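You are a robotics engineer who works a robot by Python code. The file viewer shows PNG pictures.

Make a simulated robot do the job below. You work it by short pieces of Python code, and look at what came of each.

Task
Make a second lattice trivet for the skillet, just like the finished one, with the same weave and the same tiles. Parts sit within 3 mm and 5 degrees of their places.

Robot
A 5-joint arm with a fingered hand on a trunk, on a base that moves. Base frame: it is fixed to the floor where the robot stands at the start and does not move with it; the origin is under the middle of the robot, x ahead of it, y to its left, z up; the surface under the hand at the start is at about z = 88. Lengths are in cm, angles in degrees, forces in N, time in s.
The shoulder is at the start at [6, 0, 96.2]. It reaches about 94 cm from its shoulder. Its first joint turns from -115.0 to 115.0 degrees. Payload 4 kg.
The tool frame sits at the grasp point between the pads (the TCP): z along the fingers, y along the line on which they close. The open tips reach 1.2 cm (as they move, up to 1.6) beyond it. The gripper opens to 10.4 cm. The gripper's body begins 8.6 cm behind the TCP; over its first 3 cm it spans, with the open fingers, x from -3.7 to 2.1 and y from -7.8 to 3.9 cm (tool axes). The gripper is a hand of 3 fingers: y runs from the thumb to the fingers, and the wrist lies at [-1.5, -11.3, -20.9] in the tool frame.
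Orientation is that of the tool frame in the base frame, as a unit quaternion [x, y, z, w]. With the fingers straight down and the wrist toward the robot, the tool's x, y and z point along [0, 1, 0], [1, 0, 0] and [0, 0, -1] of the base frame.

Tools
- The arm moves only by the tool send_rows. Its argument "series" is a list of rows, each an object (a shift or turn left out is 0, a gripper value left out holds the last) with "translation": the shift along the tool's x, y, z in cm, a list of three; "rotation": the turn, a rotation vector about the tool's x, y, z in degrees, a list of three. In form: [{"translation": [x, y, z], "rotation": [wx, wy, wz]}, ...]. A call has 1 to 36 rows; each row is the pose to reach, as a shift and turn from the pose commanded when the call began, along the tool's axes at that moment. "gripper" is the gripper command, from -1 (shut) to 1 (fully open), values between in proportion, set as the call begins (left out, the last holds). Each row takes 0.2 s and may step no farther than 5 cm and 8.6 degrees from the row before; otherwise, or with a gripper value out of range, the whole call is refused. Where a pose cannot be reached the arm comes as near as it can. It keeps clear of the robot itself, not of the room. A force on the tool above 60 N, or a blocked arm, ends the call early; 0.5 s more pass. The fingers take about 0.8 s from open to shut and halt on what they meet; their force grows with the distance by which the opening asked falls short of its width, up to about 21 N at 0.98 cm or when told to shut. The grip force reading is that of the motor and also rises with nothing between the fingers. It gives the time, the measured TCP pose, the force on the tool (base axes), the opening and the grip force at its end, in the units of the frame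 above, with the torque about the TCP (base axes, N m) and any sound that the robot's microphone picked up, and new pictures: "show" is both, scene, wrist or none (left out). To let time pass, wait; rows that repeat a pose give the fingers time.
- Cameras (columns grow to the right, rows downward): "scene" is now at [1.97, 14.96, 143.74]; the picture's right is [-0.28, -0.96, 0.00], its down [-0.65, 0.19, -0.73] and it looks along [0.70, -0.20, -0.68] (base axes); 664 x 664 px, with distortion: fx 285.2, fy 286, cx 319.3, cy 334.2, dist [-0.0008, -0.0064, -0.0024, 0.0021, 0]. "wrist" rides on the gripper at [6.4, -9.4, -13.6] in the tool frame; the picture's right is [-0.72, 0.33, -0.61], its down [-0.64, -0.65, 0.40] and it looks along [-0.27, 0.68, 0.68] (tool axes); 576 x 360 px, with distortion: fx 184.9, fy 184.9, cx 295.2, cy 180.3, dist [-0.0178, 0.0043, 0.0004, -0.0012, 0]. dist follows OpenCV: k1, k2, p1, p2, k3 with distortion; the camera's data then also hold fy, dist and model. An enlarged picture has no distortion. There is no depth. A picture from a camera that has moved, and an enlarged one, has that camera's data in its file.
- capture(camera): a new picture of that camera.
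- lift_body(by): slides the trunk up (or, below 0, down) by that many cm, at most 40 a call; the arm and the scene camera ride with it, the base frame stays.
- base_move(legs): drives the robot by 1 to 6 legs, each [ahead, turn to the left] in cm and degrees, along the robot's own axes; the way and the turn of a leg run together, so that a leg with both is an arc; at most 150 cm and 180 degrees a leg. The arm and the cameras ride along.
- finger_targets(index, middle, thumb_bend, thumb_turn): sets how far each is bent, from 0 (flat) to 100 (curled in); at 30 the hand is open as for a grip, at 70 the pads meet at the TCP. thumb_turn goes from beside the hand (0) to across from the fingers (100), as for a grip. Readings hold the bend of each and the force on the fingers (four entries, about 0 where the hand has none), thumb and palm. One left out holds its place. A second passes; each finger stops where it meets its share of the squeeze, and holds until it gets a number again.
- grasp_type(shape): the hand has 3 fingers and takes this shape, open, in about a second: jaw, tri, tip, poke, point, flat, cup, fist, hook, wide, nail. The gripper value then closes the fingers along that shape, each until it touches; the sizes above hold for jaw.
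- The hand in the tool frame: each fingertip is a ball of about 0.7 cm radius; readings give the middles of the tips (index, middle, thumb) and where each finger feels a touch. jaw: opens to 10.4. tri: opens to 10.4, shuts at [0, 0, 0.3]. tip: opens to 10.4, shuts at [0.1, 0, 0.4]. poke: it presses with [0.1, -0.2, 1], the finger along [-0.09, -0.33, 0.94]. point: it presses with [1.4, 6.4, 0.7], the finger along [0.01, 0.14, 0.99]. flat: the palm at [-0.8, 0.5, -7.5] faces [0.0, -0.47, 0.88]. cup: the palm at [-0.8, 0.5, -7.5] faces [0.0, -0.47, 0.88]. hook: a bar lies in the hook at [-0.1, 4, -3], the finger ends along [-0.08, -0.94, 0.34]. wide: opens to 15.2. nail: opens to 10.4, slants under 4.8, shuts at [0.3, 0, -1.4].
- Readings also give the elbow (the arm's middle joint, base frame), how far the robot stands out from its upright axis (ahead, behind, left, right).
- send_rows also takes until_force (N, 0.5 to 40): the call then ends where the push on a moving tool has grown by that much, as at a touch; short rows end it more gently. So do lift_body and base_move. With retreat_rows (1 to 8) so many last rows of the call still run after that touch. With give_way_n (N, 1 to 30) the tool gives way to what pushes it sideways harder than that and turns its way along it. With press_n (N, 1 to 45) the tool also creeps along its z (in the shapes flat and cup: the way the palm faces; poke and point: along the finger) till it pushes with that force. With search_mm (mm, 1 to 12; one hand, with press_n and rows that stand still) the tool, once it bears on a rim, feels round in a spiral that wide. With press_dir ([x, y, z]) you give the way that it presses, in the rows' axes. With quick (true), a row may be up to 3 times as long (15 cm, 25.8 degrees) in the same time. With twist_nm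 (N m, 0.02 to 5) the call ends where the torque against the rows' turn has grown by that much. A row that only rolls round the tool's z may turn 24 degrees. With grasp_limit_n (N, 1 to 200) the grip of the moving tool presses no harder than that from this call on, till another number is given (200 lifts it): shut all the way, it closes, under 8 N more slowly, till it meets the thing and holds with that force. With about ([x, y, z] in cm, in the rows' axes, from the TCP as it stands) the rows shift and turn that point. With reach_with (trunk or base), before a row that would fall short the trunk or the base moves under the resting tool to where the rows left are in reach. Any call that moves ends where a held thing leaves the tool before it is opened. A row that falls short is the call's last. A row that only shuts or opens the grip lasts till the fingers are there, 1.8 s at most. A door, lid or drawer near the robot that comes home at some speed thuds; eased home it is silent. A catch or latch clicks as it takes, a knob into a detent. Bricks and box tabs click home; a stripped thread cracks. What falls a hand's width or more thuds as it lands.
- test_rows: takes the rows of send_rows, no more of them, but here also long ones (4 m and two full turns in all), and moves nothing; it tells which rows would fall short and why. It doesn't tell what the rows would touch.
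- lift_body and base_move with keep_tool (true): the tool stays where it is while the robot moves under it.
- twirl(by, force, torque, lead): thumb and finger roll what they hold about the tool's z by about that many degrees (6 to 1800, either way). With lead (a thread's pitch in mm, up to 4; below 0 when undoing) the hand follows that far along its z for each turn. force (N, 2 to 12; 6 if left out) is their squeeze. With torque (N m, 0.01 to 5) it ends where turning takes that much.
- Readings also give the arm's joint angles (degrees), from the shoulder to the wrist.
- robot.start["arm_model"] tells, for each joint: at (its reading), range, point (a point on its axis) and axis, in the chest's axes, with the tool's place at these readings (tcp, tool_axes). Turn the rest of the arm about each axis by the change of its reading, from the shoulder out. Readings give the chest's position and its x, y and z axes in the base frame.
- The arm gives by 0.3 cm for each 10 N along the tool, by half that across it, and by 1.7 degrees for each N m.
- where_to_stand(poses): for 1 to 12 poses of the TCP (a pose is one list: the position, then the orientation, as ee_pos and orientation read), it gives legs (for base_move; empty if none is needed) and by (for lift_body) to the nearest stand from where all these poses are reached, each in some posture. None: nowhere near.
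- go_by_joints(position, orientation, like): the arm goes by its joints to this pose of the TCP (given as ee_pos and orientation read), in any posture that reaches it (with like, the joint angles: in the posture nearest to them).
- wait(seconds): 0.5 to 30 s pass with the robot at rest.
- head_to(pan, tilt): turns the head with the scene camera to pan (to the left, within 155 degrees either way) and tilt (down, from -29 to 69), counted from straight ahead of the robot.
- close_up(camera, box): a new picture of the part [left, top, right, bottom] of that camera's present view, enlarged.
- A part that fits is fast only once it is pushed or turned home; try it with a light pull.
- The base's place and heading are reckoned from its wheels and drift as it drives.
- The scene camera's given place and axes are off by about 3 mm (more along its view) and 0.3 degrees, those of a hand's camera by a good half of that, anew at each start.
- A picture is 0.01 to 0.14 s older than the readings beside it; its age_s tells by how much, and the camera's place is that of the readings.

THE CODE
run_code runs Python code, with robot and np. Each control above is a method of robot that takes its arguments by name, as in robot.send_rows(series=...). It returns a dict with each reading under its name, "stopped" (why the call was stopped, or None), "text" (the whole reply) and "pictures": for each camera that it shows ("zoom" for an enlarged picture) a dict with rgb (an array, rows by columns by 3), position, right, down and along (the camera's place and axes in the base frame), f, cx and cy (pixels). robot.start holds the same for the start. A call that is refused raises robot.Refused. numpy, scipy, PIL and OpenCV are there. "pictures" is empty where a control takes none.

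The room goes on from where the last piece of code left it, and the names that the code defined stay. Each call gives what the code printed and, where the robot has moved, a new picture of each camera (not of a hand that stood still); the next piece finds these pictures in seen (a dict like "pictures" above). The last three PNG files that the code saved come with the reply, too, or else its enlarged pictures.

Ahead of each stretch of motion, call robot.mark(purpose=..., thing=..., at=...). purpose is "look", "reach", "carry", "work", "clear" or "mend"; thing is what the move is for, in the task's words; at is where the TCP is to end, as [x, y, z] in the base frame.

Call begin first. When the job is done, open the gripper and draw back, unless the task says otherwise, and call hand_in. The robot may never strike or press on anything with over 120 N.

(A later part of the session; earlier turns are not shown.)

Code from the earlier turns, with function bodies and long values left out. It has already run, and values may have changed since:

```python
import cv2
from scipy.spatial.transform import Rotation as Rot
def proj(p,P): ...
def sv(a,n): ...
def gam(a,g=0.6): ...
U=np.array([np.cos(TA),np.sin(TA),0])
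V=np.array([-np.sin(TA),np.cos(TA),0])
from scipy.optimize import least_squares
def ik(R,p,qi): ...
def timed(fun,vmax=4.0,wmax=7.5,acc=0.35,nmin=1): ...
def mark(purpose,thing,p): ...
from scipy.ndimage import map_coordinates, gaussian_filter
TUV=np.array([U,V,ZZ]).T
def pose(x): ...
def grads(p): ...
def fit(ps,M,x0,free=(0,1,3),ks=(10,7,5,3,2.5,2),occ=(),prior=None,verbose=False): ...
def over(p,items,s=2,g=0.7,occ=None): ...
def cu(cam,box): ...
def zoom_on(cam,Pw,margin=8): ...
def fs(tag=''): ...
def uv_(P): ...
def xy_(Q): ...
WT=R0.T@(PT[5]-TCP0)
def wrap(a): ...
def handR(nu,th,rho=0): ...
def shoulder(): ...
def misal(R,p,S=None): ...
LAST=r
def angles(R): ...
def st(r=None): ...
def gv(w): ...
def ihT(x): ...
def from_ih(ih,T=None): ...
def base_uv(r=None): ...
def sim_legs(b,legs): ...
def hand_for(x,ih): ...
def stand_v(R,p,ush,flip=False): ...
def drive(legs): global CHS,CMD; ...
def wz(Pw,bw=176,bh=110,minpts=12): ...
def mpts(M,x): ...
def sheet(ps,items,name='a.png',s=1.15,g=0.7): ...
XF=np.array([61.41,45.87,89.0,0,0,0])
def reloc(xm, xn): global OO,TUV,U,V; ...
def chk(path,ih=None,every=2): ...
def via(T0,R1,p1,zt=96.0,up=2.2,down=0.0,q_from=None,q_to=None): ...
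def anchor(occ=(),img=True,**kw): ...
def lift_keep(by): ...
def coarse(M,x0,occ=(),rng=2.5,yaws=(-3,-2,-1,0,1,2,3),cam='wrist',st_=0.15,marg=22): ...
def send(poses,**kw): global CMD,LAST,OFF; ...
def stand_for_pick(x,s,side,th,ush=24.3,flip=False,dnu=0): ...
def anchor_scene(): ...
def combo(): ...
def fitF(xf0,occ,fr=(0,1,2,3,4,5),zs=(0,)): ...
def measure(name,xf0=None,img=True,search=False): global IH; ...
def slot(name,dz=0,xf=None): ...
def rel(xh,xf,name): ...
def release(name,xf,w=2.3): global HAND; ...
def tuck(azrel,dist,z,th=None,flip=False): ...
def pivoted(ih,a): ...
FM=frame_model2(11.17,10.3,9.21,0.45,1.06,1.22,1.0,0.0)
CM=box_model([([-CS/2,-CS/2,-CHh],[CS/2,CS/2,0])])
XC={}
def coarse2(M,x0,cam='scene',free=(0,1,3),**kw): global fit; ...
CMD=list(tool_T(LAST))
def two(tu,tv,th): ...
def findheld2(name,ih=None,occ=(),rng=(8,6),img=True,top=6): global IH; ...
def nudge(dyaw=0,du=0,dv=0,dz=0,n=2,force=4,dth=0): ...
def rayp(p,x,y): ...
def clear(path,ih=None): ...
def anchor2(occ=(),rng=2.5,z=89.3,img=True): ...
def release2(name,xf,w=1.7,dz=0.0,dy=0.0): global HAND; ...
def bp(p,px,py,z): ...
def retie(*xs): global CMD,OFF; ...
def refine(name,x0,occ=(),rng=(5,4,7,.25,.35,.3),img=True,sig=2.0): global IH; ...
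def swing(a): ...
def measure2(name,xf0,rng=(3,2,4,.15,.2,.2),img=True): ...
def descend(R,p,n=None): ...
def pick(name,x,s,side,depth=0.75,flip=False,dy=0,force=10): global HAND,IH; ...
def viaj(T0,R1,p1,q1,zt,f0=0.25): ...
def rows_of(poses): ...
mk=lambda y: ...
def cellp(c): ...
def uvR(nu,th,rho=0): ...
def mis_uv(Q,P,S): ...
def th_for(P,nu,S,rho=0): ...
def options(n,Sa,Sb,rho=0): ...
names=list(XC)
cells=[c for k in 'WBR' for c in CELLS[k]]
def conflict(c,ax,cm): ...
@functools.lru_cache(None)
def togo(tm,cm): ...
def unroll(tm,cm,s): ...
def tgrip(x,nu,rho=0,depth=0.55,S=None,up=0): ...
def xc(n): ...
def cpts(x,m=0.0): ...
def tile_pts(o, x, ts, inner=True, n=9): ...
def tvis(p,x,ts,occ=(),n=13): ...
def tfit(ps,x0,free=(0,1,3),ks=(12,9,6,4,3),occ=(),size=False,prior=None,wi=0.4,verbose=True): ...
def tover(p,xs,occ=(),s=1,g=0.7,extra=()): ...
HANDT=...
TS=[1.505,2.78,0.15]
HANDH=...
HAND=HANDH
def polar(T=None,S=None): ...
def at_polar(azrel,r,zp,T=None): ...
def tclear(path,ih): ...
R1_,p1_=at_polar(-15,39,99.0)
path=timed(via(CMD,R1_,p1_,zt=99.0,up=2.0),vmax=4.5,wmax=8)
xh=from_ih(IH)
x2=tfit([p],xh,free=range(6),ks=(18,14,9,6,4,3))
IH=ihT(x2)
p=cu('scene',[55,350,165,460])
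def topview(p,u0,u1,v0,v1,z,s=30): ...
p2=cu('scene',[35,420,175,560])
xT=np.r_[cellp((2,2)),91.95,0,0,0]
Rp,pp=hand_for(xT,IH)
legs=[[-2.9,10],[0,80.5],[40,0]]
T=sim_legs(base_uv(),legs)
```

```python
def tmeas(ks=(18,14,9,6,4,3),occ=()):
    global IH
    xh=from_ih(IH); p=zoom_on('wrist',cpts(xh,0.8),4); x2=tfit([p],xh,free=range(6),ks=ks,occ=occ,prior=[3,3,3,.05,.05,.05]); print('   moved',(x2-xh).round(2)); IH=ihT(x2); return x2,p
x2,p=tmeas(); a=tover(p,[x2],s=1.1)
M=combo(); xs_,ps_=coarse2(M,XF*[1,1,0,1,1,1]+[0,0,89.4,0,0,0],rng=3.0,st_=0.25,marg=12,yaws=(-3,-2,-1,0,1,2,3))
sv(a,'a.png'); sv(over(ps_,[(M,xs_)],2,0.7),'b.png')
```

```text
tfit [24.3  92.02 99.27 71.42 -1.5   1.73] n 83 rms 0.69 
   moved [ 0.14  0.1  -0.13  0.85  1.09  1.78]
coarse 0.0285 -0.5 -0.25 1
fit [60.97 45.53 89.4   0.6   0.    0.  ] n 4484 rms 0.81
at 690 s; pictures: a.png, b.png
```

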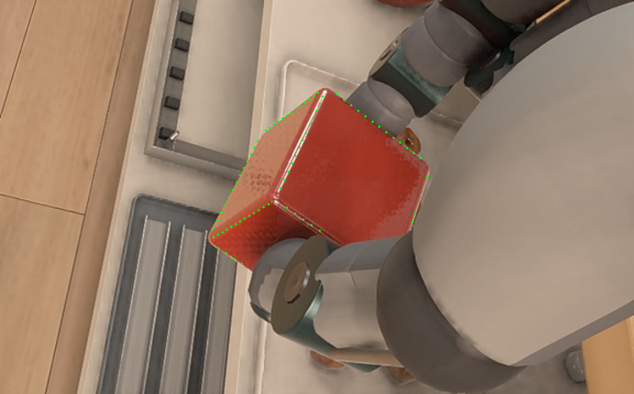

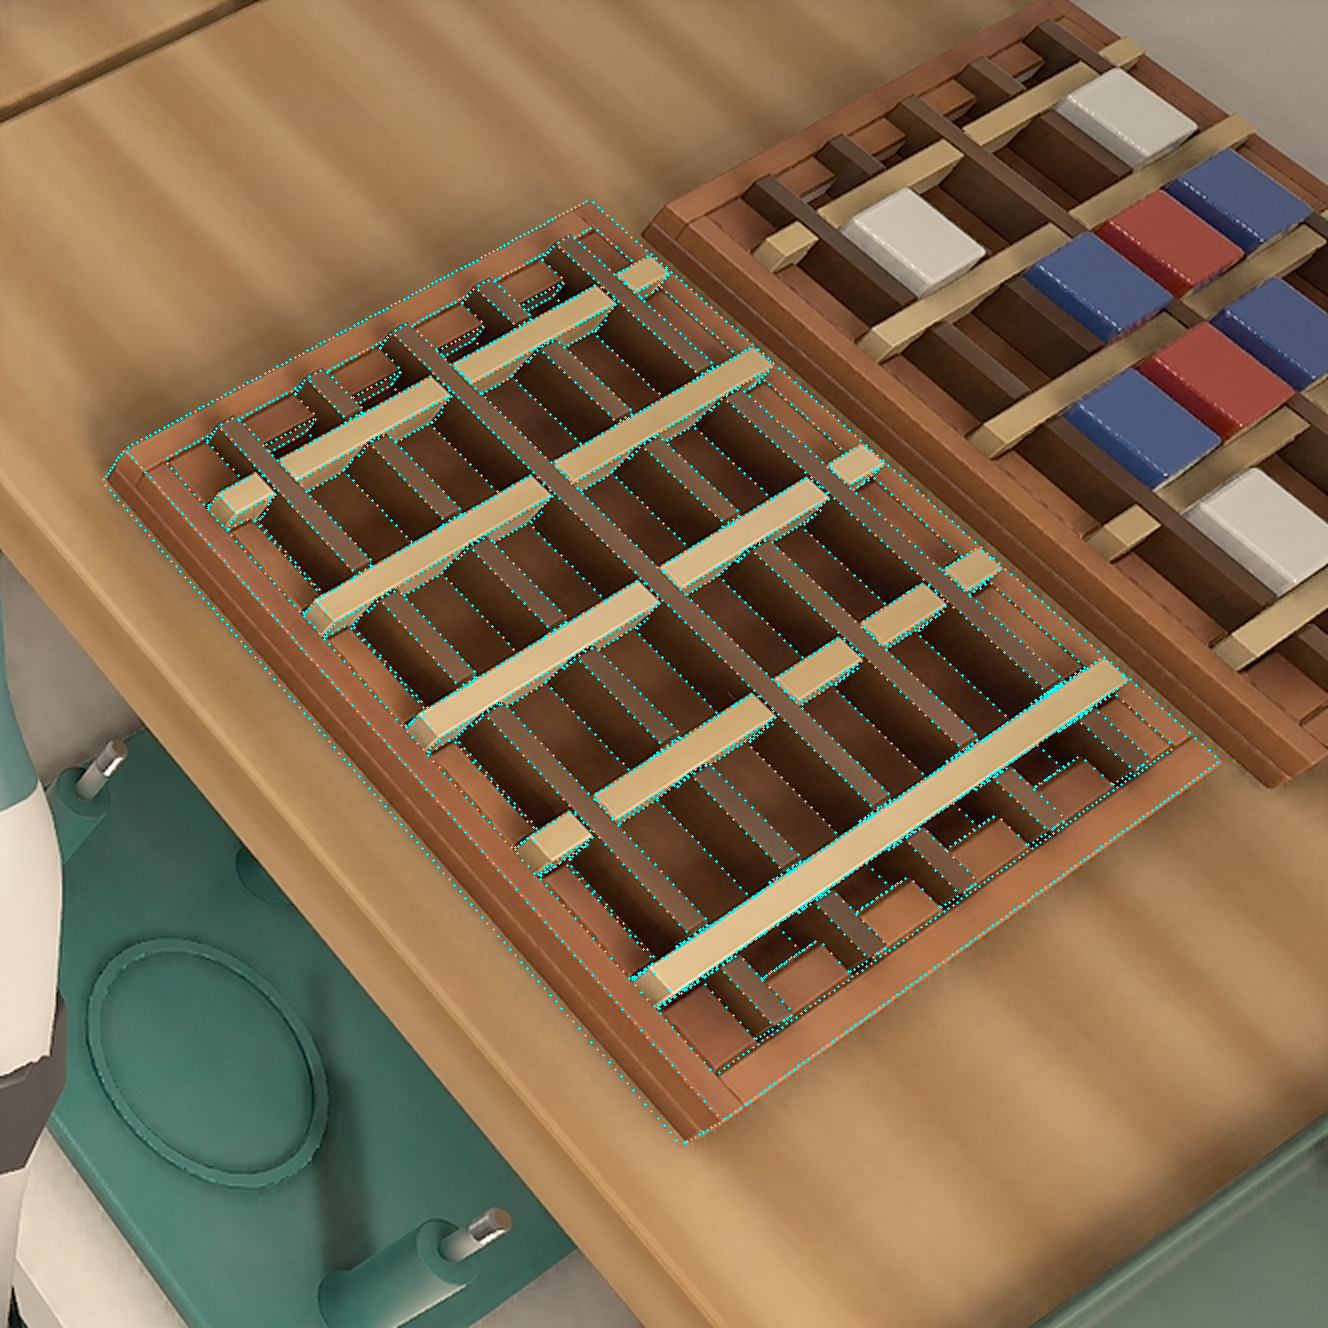

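```python
reloc(xs_,XF); print(base_uv(),uv_(shoulder()))
TILES={}
def tseat(c,xf=None,h=0,yaw=0):
    xf=XF if xf is None else xf; Rf,tf=pose(xf); Ro=TUV.T@Rf@Rot.from_euler('z',yaw,degrees=True).as_matrix()
    return np.r_[uv_(tf+Rf@np.array([c[0],c[1],TS[1]+h])),Rot.from_matrix(Ro).as_euler('ZYX',degrees=True)]
def tplace(c,xf,ih,h,yaw=0,S=None,quiet=False,wy=0.7,wt=2.0):
    Ro,t=pose(tseat(c,xf,h,yaw)); cc=np.array([0,0,-TS[1]+0.4])
    def hp(y):
        R2=Ro@Rot.from_euler('ZYX',y,degrees=True).as_matrix(); t2=t+Ro@cc-R2@cc; R=R2@ih[0].T; return R,t2-R@ih[1]
    s=least_squares(lambda y:[30*wrap(misal(*hp(y),S)),y[0]/wy,y[1]/wt,y[2]/wt],[0,0,0])
    if not quiet: print('misfit %.2f -> yaw, pitch, roll'%wrap(misal(*hp([0,0,0]),S)),s.x.round(1),'hand',angles(hp(s.x)[0]).round(1))
    return hp(s.x)
CB=dict(E=CM['E']*[1.03,1.03,1.03],B=CM['B']*[1.06,1.06,1.03],step=0.2)
def tocc(xf): return [(CB,tseat(c,xf)) for c in TILES]
def trel(xh,xf,c):
    Rs,ts=pose(tseat(c,xf)); Ro,t=pose(xh); b=Rs.T@(t+Ro@np.array([0,0,-TS[1]])-ts)+[0,0,TS[1]]; e=Rot.from_matrix(Rs.T@Ro).as_euler('ZYX',degrees=True); e[0]=(e[0]+45)%90-45
    z=Rs.T@Ro[:,2]
    print('tile bottom vs seat (du,dv,h)',b.round(2),'yaw %.1f'%e[0],'top leans to u %.1f, to v %.1f'%tuple(np.degrees(z[:2]))); return b
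def fmeas(xf0,xh=None,c=None,ks=(24,18,12),img=True):
    M=combo(); oc=tocc(xf0)+([(CB,xh)] if xh is not None else []); pz=wz(mpts(FM,xf0))
    xf=fit(pz,M,xf0,free=(0,1,3),ks=ks,occ=oc); oc=tocc(xf)+([(CB,xh)] if xh is not None else [])
    xf=fit(pz,M,xf,free=(0,1,2,3),ks=(12,10,8),occ=oc); xf=fit(pz,M,xf,free=range(6),ks=(8,6,4,3),occ=oc,verbose=True); return xf,pz
def tcheck(c,xf0,ks=(24,18,12),tk=(12,9,6,4,3)):
    xh,p=tmeas(ks=tk,occ=[(combo(),xf0)]+tocc(xf0)); xf,pz=fmeas(xf0,xh,ks=ks); b=trel(xh,xf,c)
    p=zoom_on('wrist',np.r_[cpts(xh,0.6),cpts(tseat(c,xf),1.0)],4)
    a=over(p,[(combo(),xf),(dict(CB,E=CB['E'][:1]*0.01),xh)]+[(dict(CB,E=CB['E'][:1]*0.01),x_) for _,x_ in tocc(xf)],2,0.7)
    P,D,K=tvis(p,xh,TS,[(combo(),xf)]+tocc(xf)); R,t=pose(xh)
    for u_,v_ in (proj(p,P@R.T+t)+0.5)*2-0.5: cv2.circle(a,(int(round(u_)),int(round(v_))),2,(0,255,0),-1)
    sv(a,'a.png'); return xh,xf,b
c=(2,2); Rp,pp=tplace(c,XF,IH,3.0)
path=timed(viaj(CMD,Rp,pp,ik(Rp,pp,np.array(LAST['joint angles'])+[68,0,0,0,0,0,0])[0],zt=99.5),vmax=4.6,wmax=8); chk(path); print(tclear(path,IH).round(1))
```

```text
[12.64 36.21 89.05] [ 12.74  42.21 117.5 ]
misfit -4.21 -> yaw, pitch, roll [0.2 0.2 2.2] hand [-1.4 -4.5 -2.4]
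0 [25.9 92.7 99.2] [68. -4. -4.] low 98.0(1) [ 16.  24. 124.  -9.   6.] e0.00 
2 [31.9 90.6 99.5] [61. -4. -4.] low 98.3(1) [ 23.  23. 124.  -8.   6.] e0.00 
4 [40.1 86.3 99.5] [51. -4. -4.] low 98.3(1) [ 33.  23. 124.  -8.   6.] e0.00 
6 [47.3 80.7 99.5] [41. -4. -3.] low 98.3(1) [ 43.  23. 124.  -8.   7.] e0.00 
8 [53.5 73.9 99.5] [30. -4. -3.] low 98.3(1) [ 53.  23. 125.  -7.   7.] e0.00 
10 [58.3 66.1 99.5] [20. -4. -3.] low 98.3(1) [ 64.  22. 125.  -7.   7.] e0.00 
12 [61.6 57.6 99.4] [10. -4. -3.] low 98.2(1) [ 74.  22. 125.  -7.   7.] e0.00 
14 [63.3 49.5 97.3] [ 0. -5. -2.] low 96.1(1) [ 83.  25. 125. -10.   7.] e0.00 
16 [63.5 47.9 94.7] [-1. -5. -2.] low 93.5(1) [ 85.  29. 125. -14.   7.] e0.00 
rows 17 worst ik 0.00
[96.7 96.9 97.  97.  97.  97.  97.  97.  97.  97.  97.  97.  96.9 96.2 94.8 93.  92.2]
at 690 s; pictures: none, as the robot has not moved
```

```python
mark('carry','red tile',pp-[0,0,2.2])
r=send(path); st()
xh,xf,b=tcheck(c,XF)
```

```text
t 694.1 pinch [63.52 47.86 94.27] [-1.53 -4.5  -2.57] cmd [63.5  47.91 94.31] [-1.44 -4.51 -2.36] F [ 0.38  0.13 -1.1 ] q [ 84.9  29.2 125.5 -14.5   7. ] chest z 117.49
   w 2.42 gf 6.4 bend [61.0, 100.0, 60.0, 100.0] ff [5.3, 0.1, 0.0, 0.0, 5.3, 0.1] tips [[-0.02, 1.81, 0.39], [-0.78, -0.36, -5.79], [-0.01, -2.21, 0.25]] touch [[0.03, 1.41, 0.29], None, [0.01, -1.62, 0.27]] 
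tfit [63.19 48.   95.18 -2.33 -2.13 -1.3 ] n 83 rms 0.53 
   moved [-0.22  0.22  0.25 -2.53 -2.28 -3.5 ]
fit [61.59 45.61 89.03 -0.08 -0.21 -0.3 ] n 3977 rms 0.78
tile bottom vs seat (du,dv,h) [-0.29  0.31  3.38] yaw -2.3 top leans to u -1.9, to v 1.1
at 694 s; pictures: scene, wrist, a.png
```

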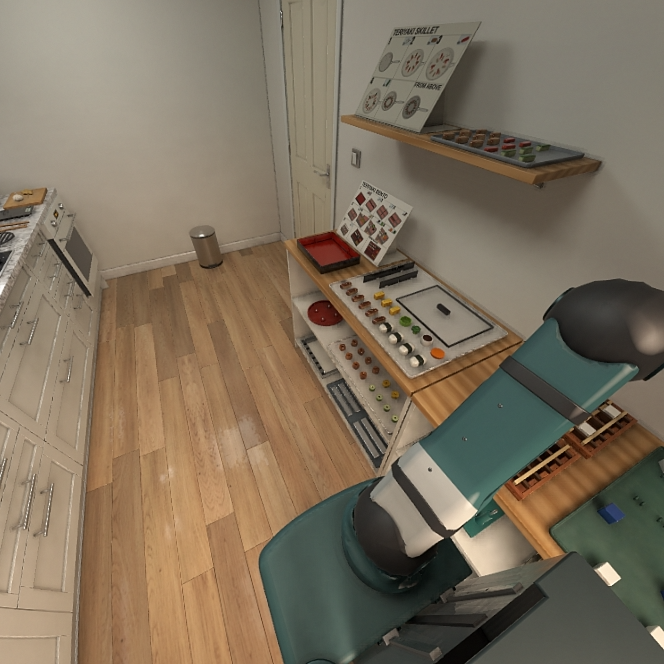

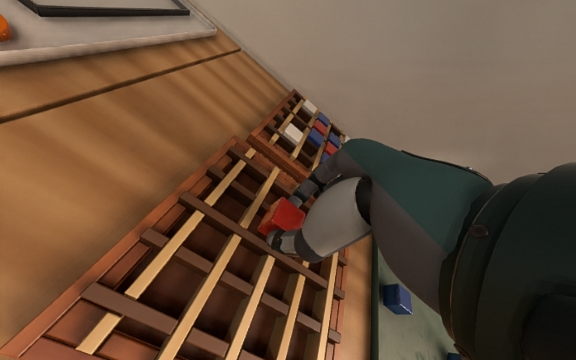

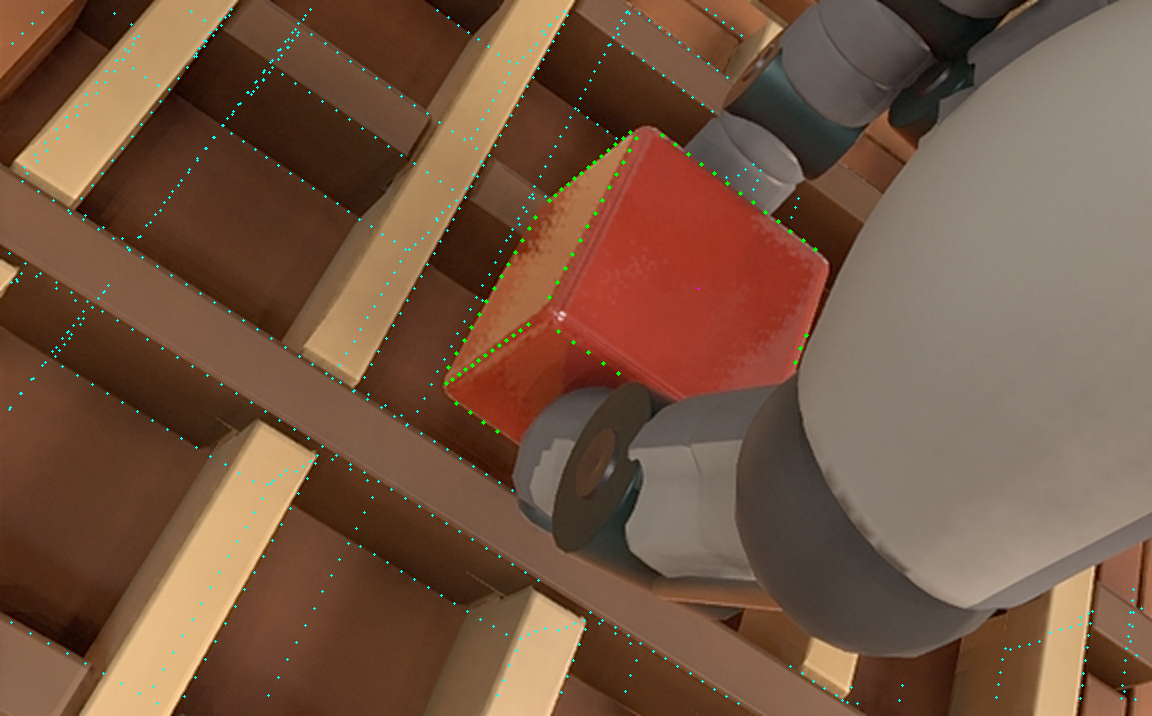

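```python
def hfit(p,ih0,ks=(12,9,6,4,3),occ=(),wr=1.5,wy=25,verbose=True,ty=None):
    # the tile's pose in the hand: outline in the picture, orientation held near ih0's, the middle held between the two tips
    R,pp=CMD; tp=np.array(LAST['fingertips']); mid=(tp[0]+tp[2])/2; y=np.zeros(6); y[3:]=ih0[1]
    def X(y): 
        Rh=Rot.from_rotvec(np.radians(y[:3])).as_matrix()@IH0R; return R@Rh,pp+R@y[3:],Rh
    IH0R=ih0[0]
    for k in ks:
        Ro,t,Rh=X(y); x=from_ih((Rh,y[3:])); P,D,K=tvis(p,x,TS,occ)
        a=proj(p,P@Ro.T+t); T=proj(p,(P+0.1*D)@Ro.T+t)-a; T/=np.linalg.norm(T,axis=1)[:,None]+1e-9; N=np.c_[-T[:,1],T[:,0]]
        ds=np.arange(-k,k+.01,0.25); S=a[:,None]+ds[None,:,None]*N[:,None]; G=grads(p)
        g=np.sqrt(sum((map_coordinates(G[0][c],[S[...,1],S[...,0]],order=1)*N[:,0:1]+map_coordinates(G[1][c],[S[...,1],S[...,0]],order=1)*N[:,1:2])**2 for c in range(3)))
        pk=(g[:,1:-1]>=g[:,:-2])&(g[:,1:-1]>=g[:,2:]); sc=np.where(pk,g[:,1:-1],0)*np.exp(-0.5*(ds[1:-1]/(0.8*k))**2)
        i=sc.argmax(1); gm=g[np.arange(len(g)),i+1]*(sc.max(1)>0); w=np.sqrt(np.clip(gm/8,0,1))*(gm>1.2)*np.where(K==1,0.35,1); q=a+ds[i+1][:,None]*N
        def f(y):
            Ro,t,Rh=X(y); e=((proj(p,P@Ro.T+t)-q)*N).sum(1)*w; e=np.sign(e)*np.sqrt(2*0.49*(np.sqrt(1+e*e/0.49)-1))
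            return np.r_[e,y[:3]*wr,wy*((Rh.T@(mid-y[3:]))@np.round(Rh.T@[0,1,0])-YOFF)]
        s=least_squares(f,y); y=s.x
    Ro,t,Rh=X(y)
    if verbose: print('in hand',y[3:].round(2),'turned',y[:3].round(1),'tips off centre %.2f'%((Rh.T@(mid-y[3:]))@np.round(Rh.T@[0,1,0])),'rms %.2f'%np.sqrt(np.mean(s.fun**2)),'n',len(P))
    return Rh,y[3:].copy()
YOFF=0.0
Rl=handR(9.79,-4.05,-4).T@pose([0,0,0,9.9,-1.5,0])[0]
p=zoom_on('wrist',cpts(xh,0.8),4)
for wr,wy in((0.05,0),(1.5,0),(1.5,25),(5,0),(5,25),(0.3,25)): ih=hfit(p,(Rl,IH[1]),wr=wr,wy=wy)
M=combo(); x1,pc=coarse(M,XF,occ=[(CB,xh)],rng=1.2,st_=0.15,marg=4,yaws=(-1,0,1))
xf,pz=fmeas(x1,xh,ks=(10,8)); sheet(pz[:4],[(M,xf)],'a.png')
```

```text
in hand [ 0.15 -0.27 -0.52] turned [-2.3 -1.7  0.8] tips off centre 0.08 rms 0.46 n 77
in hand [ 0.09 -0.16 -0.46] turned [-0.2 -0.8  0.6] tips off centre -0.00 rms 0.54 n 79
in hand [ 0.1  -0.17 -0.46] turned [-0.2 -0.9  0.7] tips off centre -0.00 rms 0.55 n 79
in hand [ 0.05 -0.15 -0.44] turned [-0.  -0.1  0. ] tips off centre -0.02 rms 0.35 n 78
in hand [ 0.06 -0.15 -0.44] turned [-0.  -0.1  0. ] tips off centre -0.02 rms 0.35 n 77
in hand [ 0.12 -0.18 -0.48] turned [-0.3 -1.3  1. ] tips off centre 0.02 rms 0.50 n 80
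coarse 0.0276 0.15 0.6 0
fit [61.59 46.47 89.06 -0.09  0.    0.  ] n 2578 rms 0.68
fit [61.58 46.46 89.06 -0.18  0.08 -0.18] n 3035 rms 0.95
at 694 s; pictures: a.png
```

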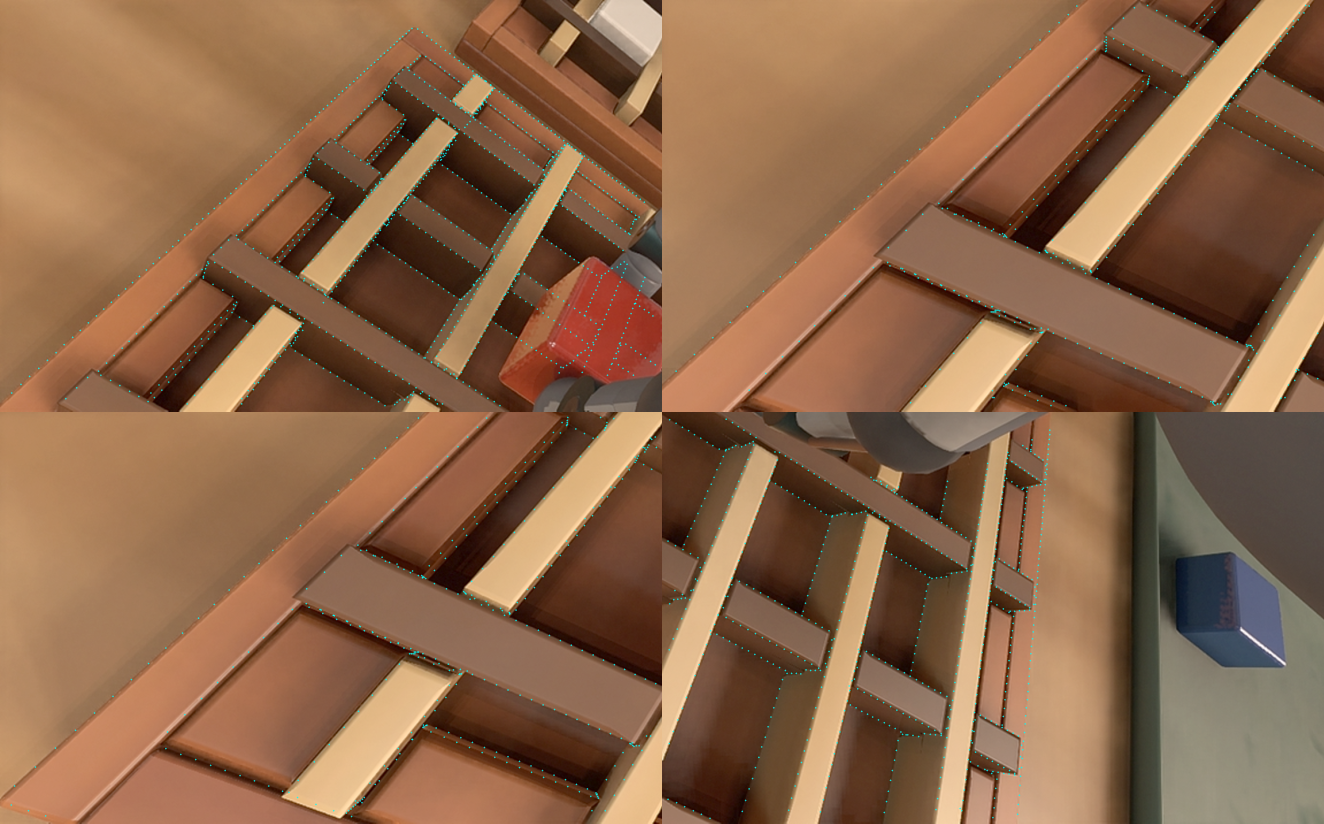

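```python
def tmeas(ks=(12,9,6,4,3),occ=(),wr=3.0):
    global IH
    xh=from_ih(IH); p=zoom_on('wrist',cpts(xh,0.8),4); IH=hfit(p,IH,ks=ks,occ=occ,wr=wr); return from_ih(IH),p
def tcheck(c,xf0,rng=0,tk=(12,9,6,4,3),wr=3.0):
    xh,p=tmeas(ks=tk,occ=[(combo(),xf0)]+tocc(xf0),wr=wr)
    if rng: xf0,_=coarse(combo(),xf0,occ=[(CB,xh)]+tocc(xf0),rng=rng,st_=0.17,marg=4,yaws=(-1,0,1))
    xf,pz=fmeas(xf0,xh,ks=(14,10,8)); b=trel(xh,xf,c); tshow(xh,xf,c); return xh,xf,b
def tshow(xh,xf,c):
    p=zoom_on('wrist',np.r_[cpts(xh,0.6),cpts(tseat(c,xf),1.0)],4); no=dict(CB,E=CB['E'][:1]*0.01)
    a=over(p,[(combo(),xf),(no,xh)]+[(no,x_) for _,x_ in tocc(xf)],2,0.7)
    P,D,K=tvis(p,xh,TS,[(combo(),xf)]+tocc(xf)); R,t=pose(xh)
    for u_,v_ in (proj(p,P@R.T+t)+0.5)*2-0.5: cv2.circle(a,(int(round(u_)),int(round(v_))),2,(0,255,0),-1)
    sv(a,'a.png')
IH=hfit(p,(Rl,IH[1]),wr=3); xh=from_ih(IH); trel(xh,xf,c)
Rp,pp=tplace(c,xf,IH,2.3)
r=send(descend(Rp,pp),until_force=3); st()
xh,xf,b=tcheck(c,xf)
```

```text
in hand [ 0.06 -0.16 -0.45] turned [-0.  -0.2  0.1] tips off centre -0.01 rms 0.33 n 78
tile bottom vs seat (du,dv,h) [-0.28 -0.53  3.27] yaw -1.2 top leans to u 0.0, to v -0.5
misfit -0.00 -> yaw, pitch, roll [0. 0. 0.] hand [-0.2 -4.  -2.4]
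t 695.3 pinch [63.72 48.33 93.49] [-0.26 -3.97 -2.13] cmd [63.78 48.46 93.34] [-0.21 -4.02 -2.38] F [-0.79 -0.16 -0.2 ] q [ 84.3  31.  124.3 -14.6   6.3] chest z 117.49
   w 2.52 gf 6.1 bend [61.0, 100.0, 59.0, 100.0] ff [5.4, 0.0, 0.0, 0.0, 5.4, 0.1] tips [[0.08, 1.93, 0.42], [-0.78, -0.36, -5.79], [-0.08, -2.14, 0.29]] touch [[0.04, 1.51, 0.38], None, [-0.15, -1.53, 0.37]] 
in hand [ 0.02 -0.11 -0.43] turned [ 0.2 -0.6 -0.6] tips off centre 0.04 rms 0.67 n 77
fit [61.57 46.48 88.97 -0.11 -0.29 -0.11] n 3595 rms 0.91
tile bottom vs seat (du,dv,h) [ 0.07 -0.09  2.36] yaw 0.6 top leans to u 0.5, to v 0.6
at 695 s; pictures: scene, wrist, a.png
```

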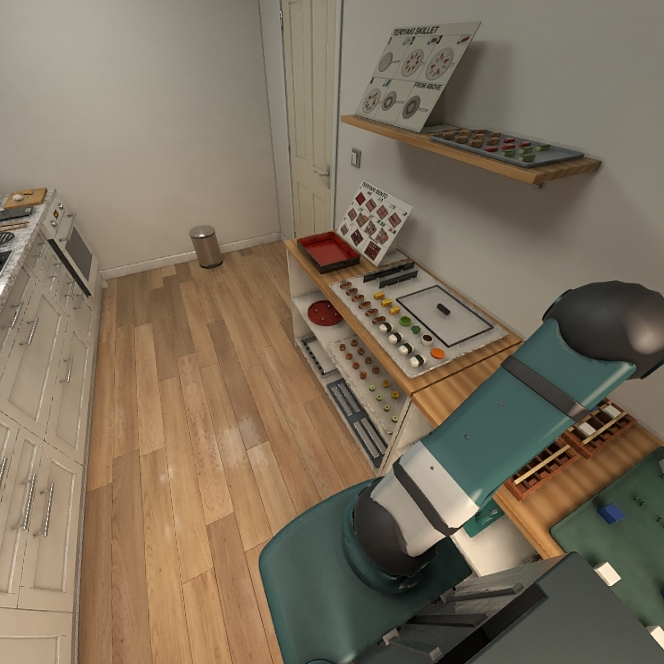

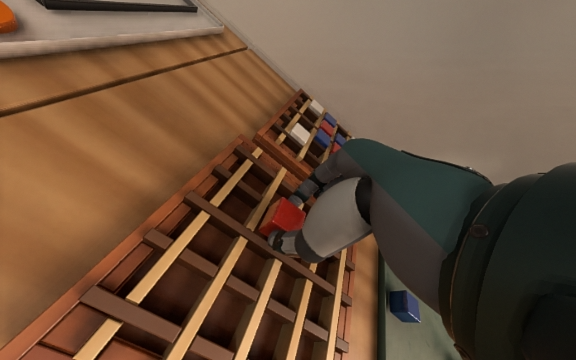

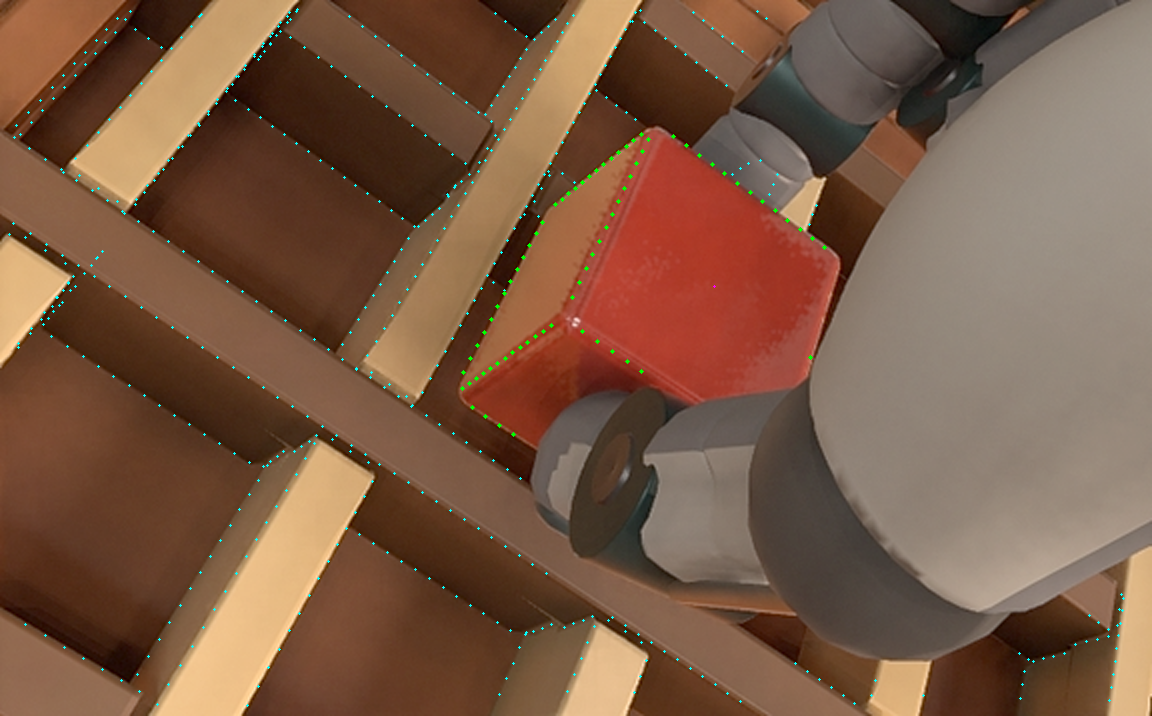

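```python
def tinsert(c,xf,h1=1.0,yaw=0,force=2.5,step=0.4):
    h0=(pose(from_ih(IH))[1]-pose(tseat(c,xf))[1])[2]; Rp,pp=tplace(c,xf,IH,0,yaw=yaw)
    hs=[h0-0.1] if h0<2.8 else [h0-0.3,2.4]
    hs+=list(np.linspace(hs[-1],h1,int(np.ceil((hs[-1]-h1)/step))+1)[1:])
    r=send([(Rp,pp+[0,0,h]) for h in hs],until_force=force); st(); return r
r=tinsert(c,xf,1.0)
xh,xf,b=tcheck(c,xf,wr=1.0)
```

```text
misfit 0.21 -> yaw, pitch, roll [-0.  -0.  -0.1] hand [-0.8 -4.6 -2.9]
STOPPED stopped in row 5: the force on the tool changed by as much as was asked; the commanded pos
t 697.1 pinch [63.85 48.39 92.2 ] [-0.63 -4.25 -2.73] cmd [63.71 48.52 92.05] [-0.8  -4.56 -2.92] F [-0.82 -0.39  1.5 ] q [ 84.3  33.  124.4 -17.5   6.8] chest z 117.49
   w 2.71 gf 5.9 bend [61.0, 100.0, 58.0, 100.0] ff [5.1, 0.0, 0.0, 0.0, 6.3, 0.0] tips [[0.05, 1.8, 0.3], [-0.78, -0.36, -5.79], [-0.01, -2.25, 0.16]] touch [[-0.01, 1.33, 0.38], None, [0.03, -1.78, 0.39]] 
in hand [ 0.11 -0.23 -0.55] turned [-0.8 -0.1  0.6] tips off centre 0.03 rms 0.50 n 55
fit [61.49 46.54 89.   -0.25 -0.16  0.1 ] n 3175 rms 0.91
tile bottom vs seat (du,dv,h) [-0.01  0.02  1.15] yaw -0.6 top leans to u -0.9, to v 0.4
at 697 s; pictures: scene, wrist, a.png
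```

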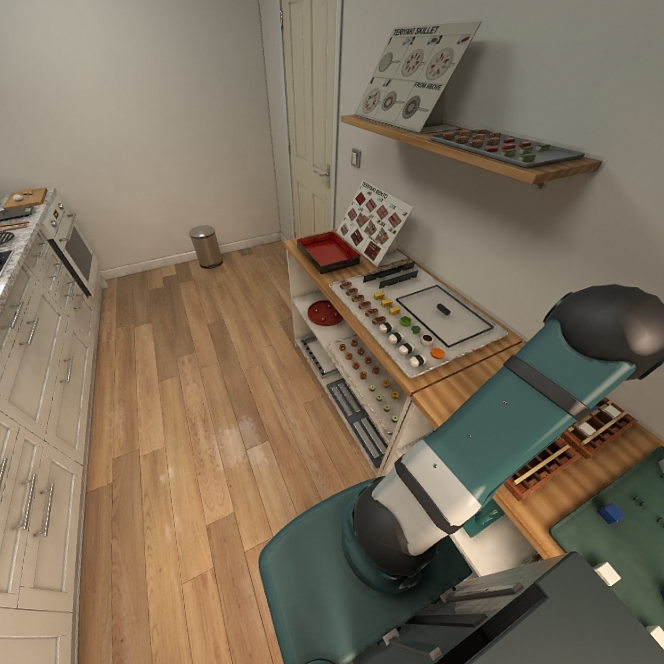

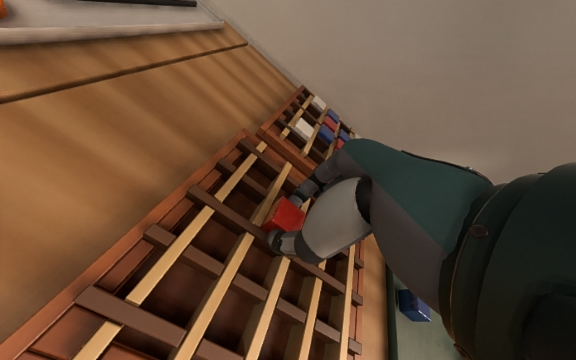

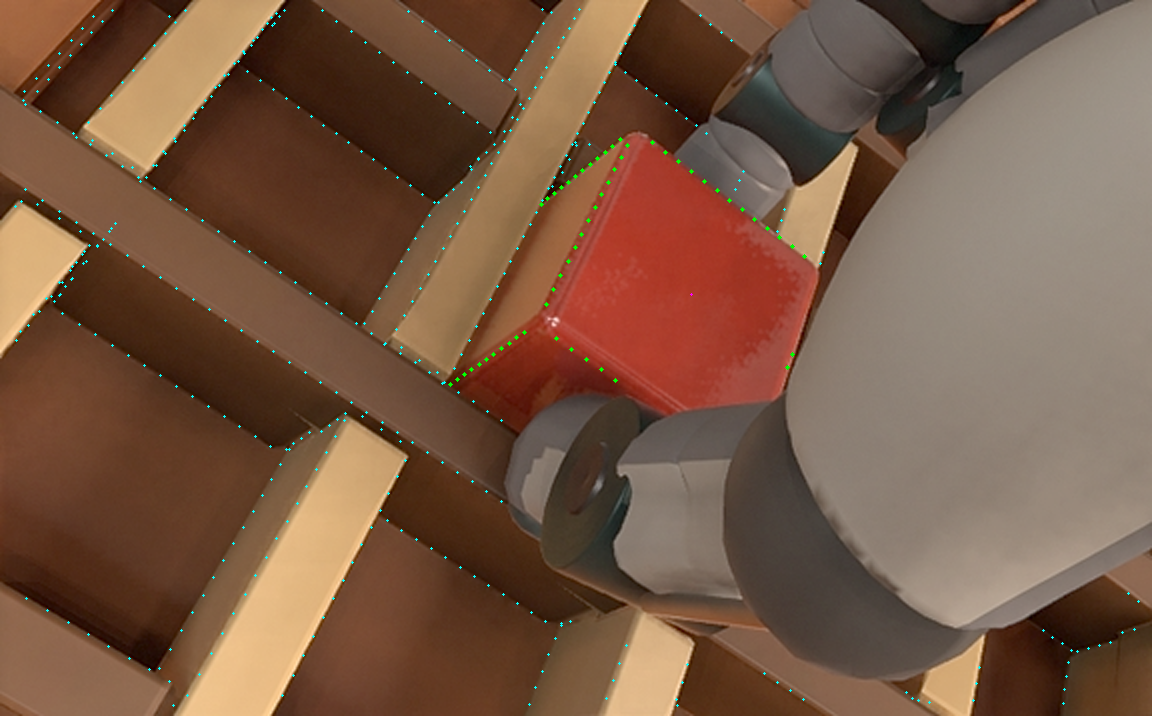

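```python
def trelease(c,xf,col,w=4.4,up=0.25):
    global HAND
    mark('clear',col+' tile',CMD[1]+[0,0,5])
    Tn=(CMD[0],CMD[1]+[0,0,up]); r=send([Tn,Tn],gripper=gv(w)); st(); HAND=HANDT
    return tseated(c,xf)
def tseated(c,xf):
    xf,pz=fmeas(xf,tseat(c,xf),ks=(14,10,8)); x0=tseat(c,xf); oc=[(combo(),xf)]+[(CB,tseat(k,xf)) for k in TILES if k!=c]
    p=zoom_on('wrist',cpts(x0,0.8),4); x=tfit([p],x0,free=(0,1,2,3),ks=(14,9,6,4,3),occ=oc,prior=[8,8,0,.5,0,0]); trel(x,xf,c); tshow(x,xf,c); return xf
xf=trelease(c,xf,'red')
```

```text
t 697.9 pinch [63.85 48.45 92.37] [-0.64 -4.38 -2.95] cmd [63.71 48.52 92.3 ] [-0.8  -4.56 -2.92] F [ 0.98 -0.09  0.  ] q [ 84.3  32.7 124.5 -17.2   6.8] chest z 117.49
   w 3.68 gf 0.1 bend [54.0, 99.0, 55.0, 100.0] ff [0.0, 0.0, 0.0, 0.0, 0.1, 0.0] tips [[0.02, 2.6, 0.48], [-0.81, -0.3, -5.61], [0.02, -2.86, 0.37]] touch None 
fit [61.46 46.5  89.02 -0.26 -0.19  0.01] n 3165 rms 0.92
tfit [63.18 48.63 92.18  1.05 -0.19  0.01] n 57 rms 0.76 
tile bottom vs seat (du,dv,h) [-0.28  0.14  0.37] yaw 1.3 top leans to u 0.0, to v -0.0
at 698 s; pictures: scene, wrist, a.png
```

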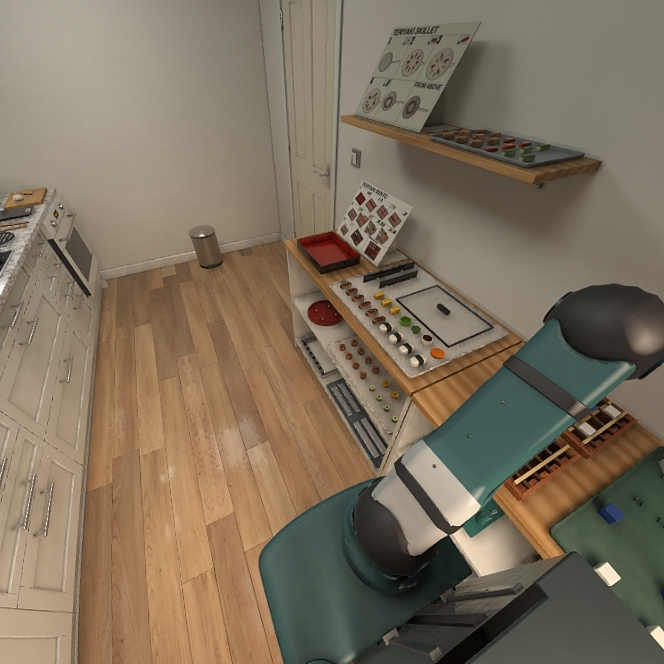

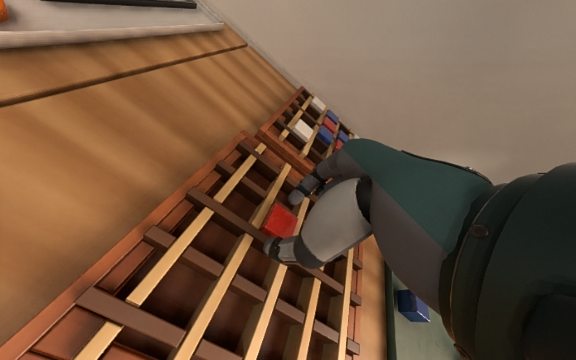

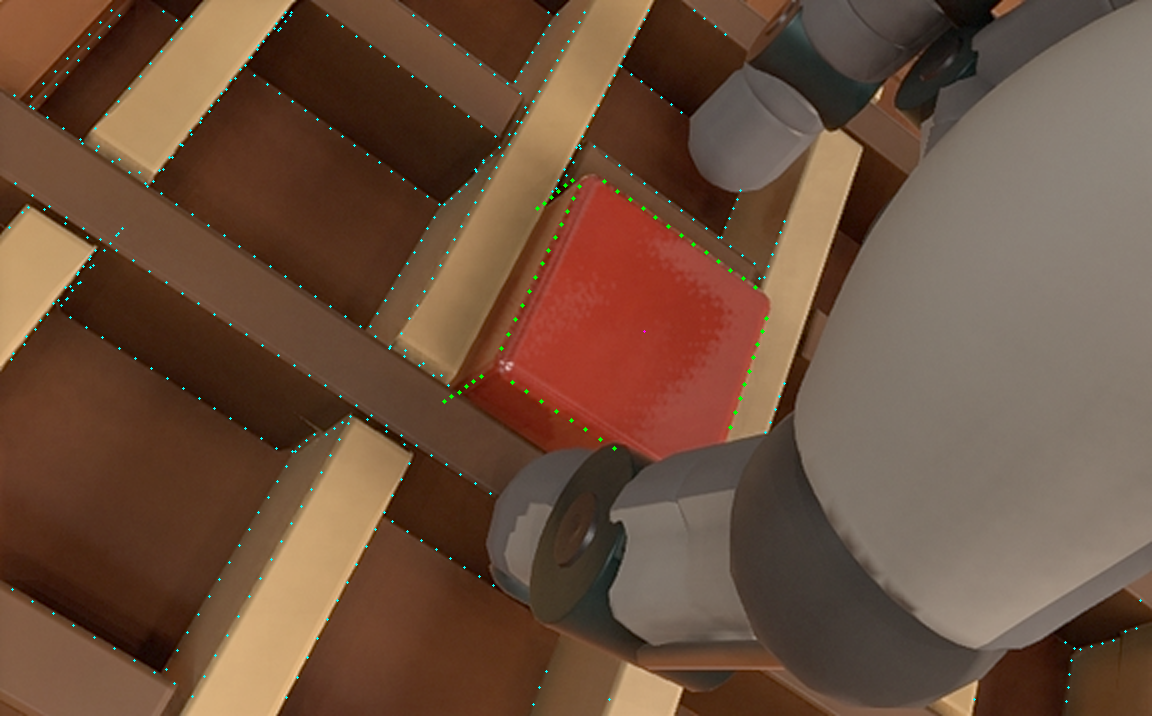

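```python
def tseated(c,xf):
    xf,pz=fmeas(xf,tseat(c,xf),ks=(14,10,8)); x0=tseat(c,xf); oc=[(combo(),xf)]+[(CB,tseat(k,xf)) for k in TILES if k!=c]
    p=zoom_on('wrist',cpts(x0,0.8),4); x=tfit([p],x0,free=(0,1,2,3),ks=(14,9,6,4,3),occ=oc,prior=[50,50,0,.5,0,0]); trel(x,xf,c); tshow(x,xf,c); return xf
xf=tseated(c,xf); TILES[c]='R1'; reloc(xf,XF); XF[2]=xf[2]; print(base_uv(),uv_(shoulder()))
def replan():
    S=uv_(shoulder()); tm=sum(1<<names.index(n) for n in TILES.values()); cm=sum(1<<cells.index(k) for k in TILES); unroll(tm,cm,1+int(np.clip(round(S[1]/2),0,29)))
replan()
th,Rg,pg=tgrip(xc('B1'),XC['B1'][3],depth=0.5,up=2.6); print(th)
path=timed(via(CMD,Rg,pg,zt=96.0,up=1.5,down=0.0),vmax=4.5,wmax=8); chk(path); print(robot.test_rows(series=rows_of(path))['text'][:300])
```

```text
fit [61.46 46.5  89.02 -0.27 -0.19  0.01] n 3188 rms 0.93
tfit [63.45 48.48 91.85  1.12 -0.19  0.01] n 59 rms 0.51 
tile bottom vs seat (du,dv,h) [-0.01 -0.01  0.05] yaw 1.4 top leans to u 0.0, to v -0.0
[12.64 35.38 89.32] [ 12.71  41.38 117.5 ]
W4 (-6, -6) pick at [12.  0.] place at [12. 26.] [-6.0, 0.0, -9.3, -3.8, 28.0, 33.0, 6.0, 16.0] 
B4 (-2, 2) pick at [12. 26.] place at [12.  0.] [20.0, 90.0, 35.9, 6.4, 59.0, 51.0, -18.0, 46.0] 
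W3 (6, -6) pick at [12.  0.] place at [12.  8.] [-5.9, 0.0, -20.3, -3.2, 30.0, 49.0, 19.0, 28.0] 
B3 (2, -2) pick at [12.  8.] place at [12. 24.] [-25.9, 0.0, -12.0, -4.0, 36.0, 42.0, -11.0, 19.0] 
W2 (-6, 6) pick at [12. 24.] place at [12. 24.] [-44.3, 0.0, -23.3, -2.1, 57.0, 36.0, -17.0, 30.0] 
B1 (-6, -2) pick at [12. 24.] place at [12. 40.] [-4.9, 0.0, -1.9, -0.5, 42.0, 32.0, -2.0, 3.0] 
W1 (6, 6) pick at [12. 40.] place at [12. 12.] [-46.6, 0.0, -27.3, -2.1, 65.0, 52.0, -15.0, 33.0] 
B2 (6, 2) pick at [12. 12.] place at [12. 12.] [-38.4, 0.0, -25.4, -0.6, 34.0, 50.0, -9.0, 30.0] NB
R2 (-2, -2) pick at [12. 12.] place at [12. 44.] [-3.8, 0.0, 2.5, -2.1, 67.0, 36.0, -7.0, -1.0] NB
10.768101612844267
0 [63.6 47.9 93.3] [-1. -5. -3.] low 92.1(1) [ 84.  32. 125. -16.   7.] e0.00 
2 [64.7 44.4 96. ] [-1. -2. -3.] low 94.8(1) [ 88.  28. 123. -11.   3.] e0.00 
4 [66.2 36.4 96. ] [-3.  3. -2.] low 94.8(1) [ 96.  30. 119.  -8.  -5.] e0.00 
6 [66.5 28.3 96. ] [-4.  8. -1.] low 94.8(1) [104.  32. 115.  -6. -13.] e0.00 
8 [66.1 23.7 94.1] [-5. 11. -0.] low 92.9(0) [108.  35. 113.  -6. -17.] e0.00 
9 [66.1 23.5 93.4] [-5. 11.  0.] low 92.3(0) [108.  36. 112.  -7. -18.] e0.00 
rows 10 worst ik 0.00
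every row is in reach
fingertips at the last pose, as now bent (base frame): [[71.2, 1.9, 93.1], [68.5, 3.5, 98.9], [65.9, 4.3, 93.2]]
at 698 s; pictures: scene, wrist, a.png
```

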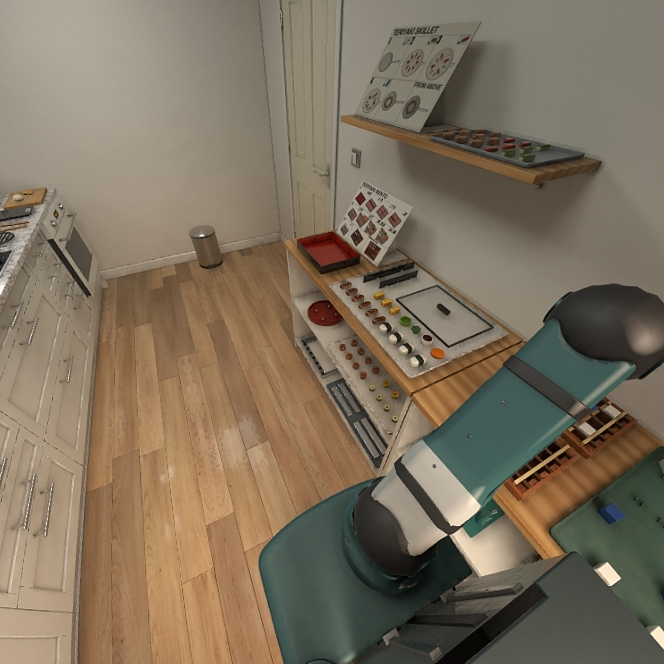

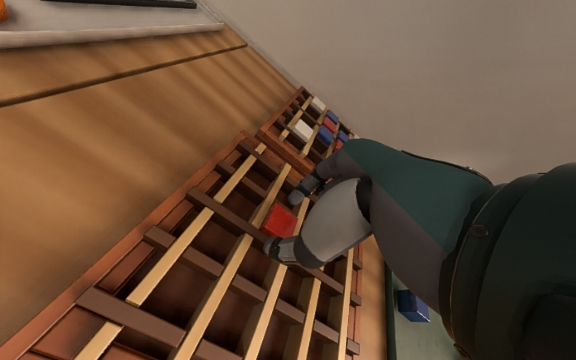

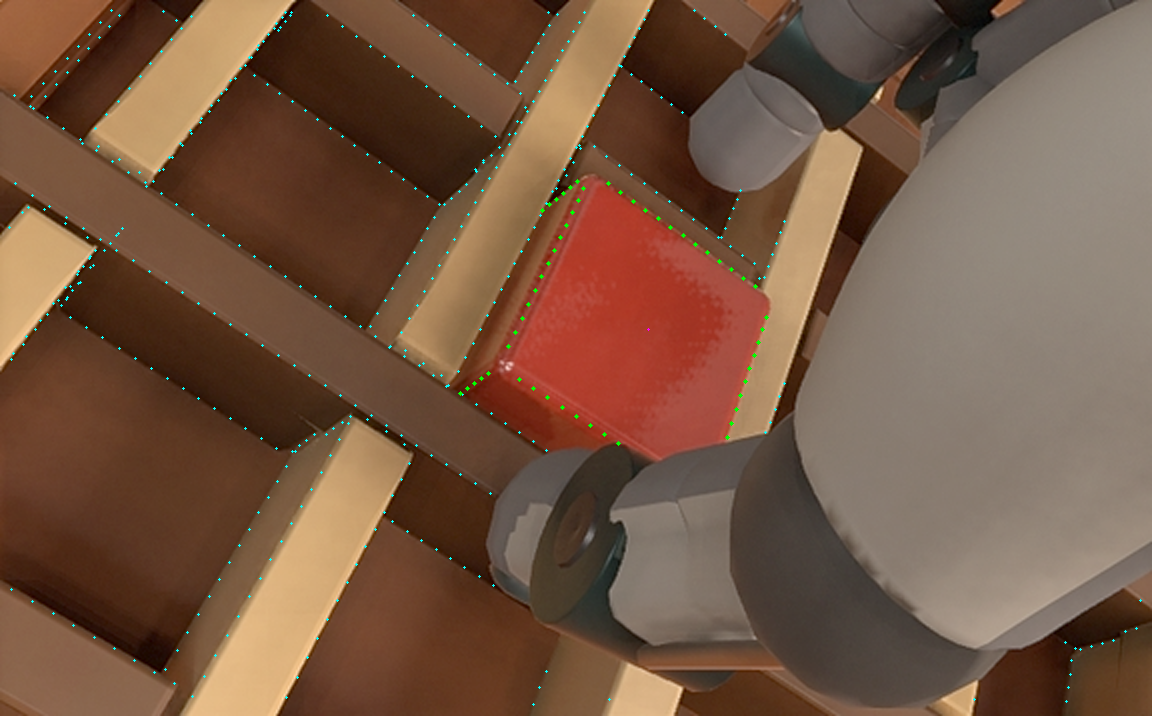

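```python
ZT=90.98
def tfind(n,rng=1.2,occ=()):
    global HAND
    HAND=HANDT; x0=xc(n); p=zoom_on('wrist',cpts(x0,0.5+rng),4); a=np.log(p['rgb'].astype('float32')+8)
    gx=np.stack([gaussian_filter(a[...,c],2.5,order=(0,1)) for c in range(3)]); gy=np.stack([gaussian_filter(a[...,c],2.5,order=(1,0)) for c in range(3)]); res=[]
    for ya in(-4,0,4):
        xx=x0+[0,0,0,ya,0,0]; P,D,K=tvis(p,xx,TS,occ); R,t=pose(xx); Pw=P@R.T+t; T=proj(p,Pw+0.1*D@R.T)-proj(p,Pw); T/=np.linalg.norm(T,axis=1)[:,None]+1e-9
        for du in np.arange(-rng,rng+.01,0.1):
            for dv in np.arange(-rng,rng+.01,0.1):
                i=np.clip(proj(p,Pw+du*U+dv*V).round().astype(int),0,[a.shape[1]-1,a.shape[0]-1]); X=gx[:,i[:,1],i[:,0]]; Y=gy[:,i[:,1],i[:,0]]
                g=np.sqrt(((-X*T[:,1]+Y*T[:,0])**2).sum(0)); g2=np.sqrt(((X*T[:,0]+Y*T[:,1])**2).sum(0)); res.append((np.mean((np.sqrt(g)-np.sqrt(g2))*np.where(K==1,.4,1)),du,dv,ya))
    s,du,dv,ya=max(res); x1=x0+[du,dv,0,ya,0,0]; p=zoom_on('wrist',cpts(x1,0.8),4)
    x=tfit([p],x1,free=(0,1,2,3),ks=(8,6,4,3,3),occ=occ,prior=[0,0,12,0,0,0]); print('   score %.3f, off the survey by'%s,(x-x0)[:4].round(2)); sv(tover(p,[x],occ,s=1.6),'a.png'); return x
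mark('reach','blue tile',pg-[0,0,2.6])
r=send(path); st(); xt=tfind('B1')
```

```text
t 700.4 pinch [66.1  23.56 93.15] [-5.06 10.67  0.2 ] cmd [66.08 23.48 93.08] [-4.93 10.77  0.  ] F [-0.45  0.37  1.  ] q [108.2  36.1 112.7  -7.  -17.4] chest z 117.49
   w 4.34 gf 0.0 bend [52.0, 93.0, 52.0, 100.0] ff [0.1, 0.0, 0.1, 0.0, 0.0, 0.0] tips [[0.03, 2.83, 0.38], [-0.9, -0.37, -4.72], [0.0, -2.98, 0.22]] touch None 
tfit [66.15 23.21 91.03 -4.32  0.    0.  ] n 104 rms 0.36 
   score 0.165, off the survey by [ 0.12 -0.27  0.05  0.6 ]
at 700 s; pictures: scene, wrist, a.png
```

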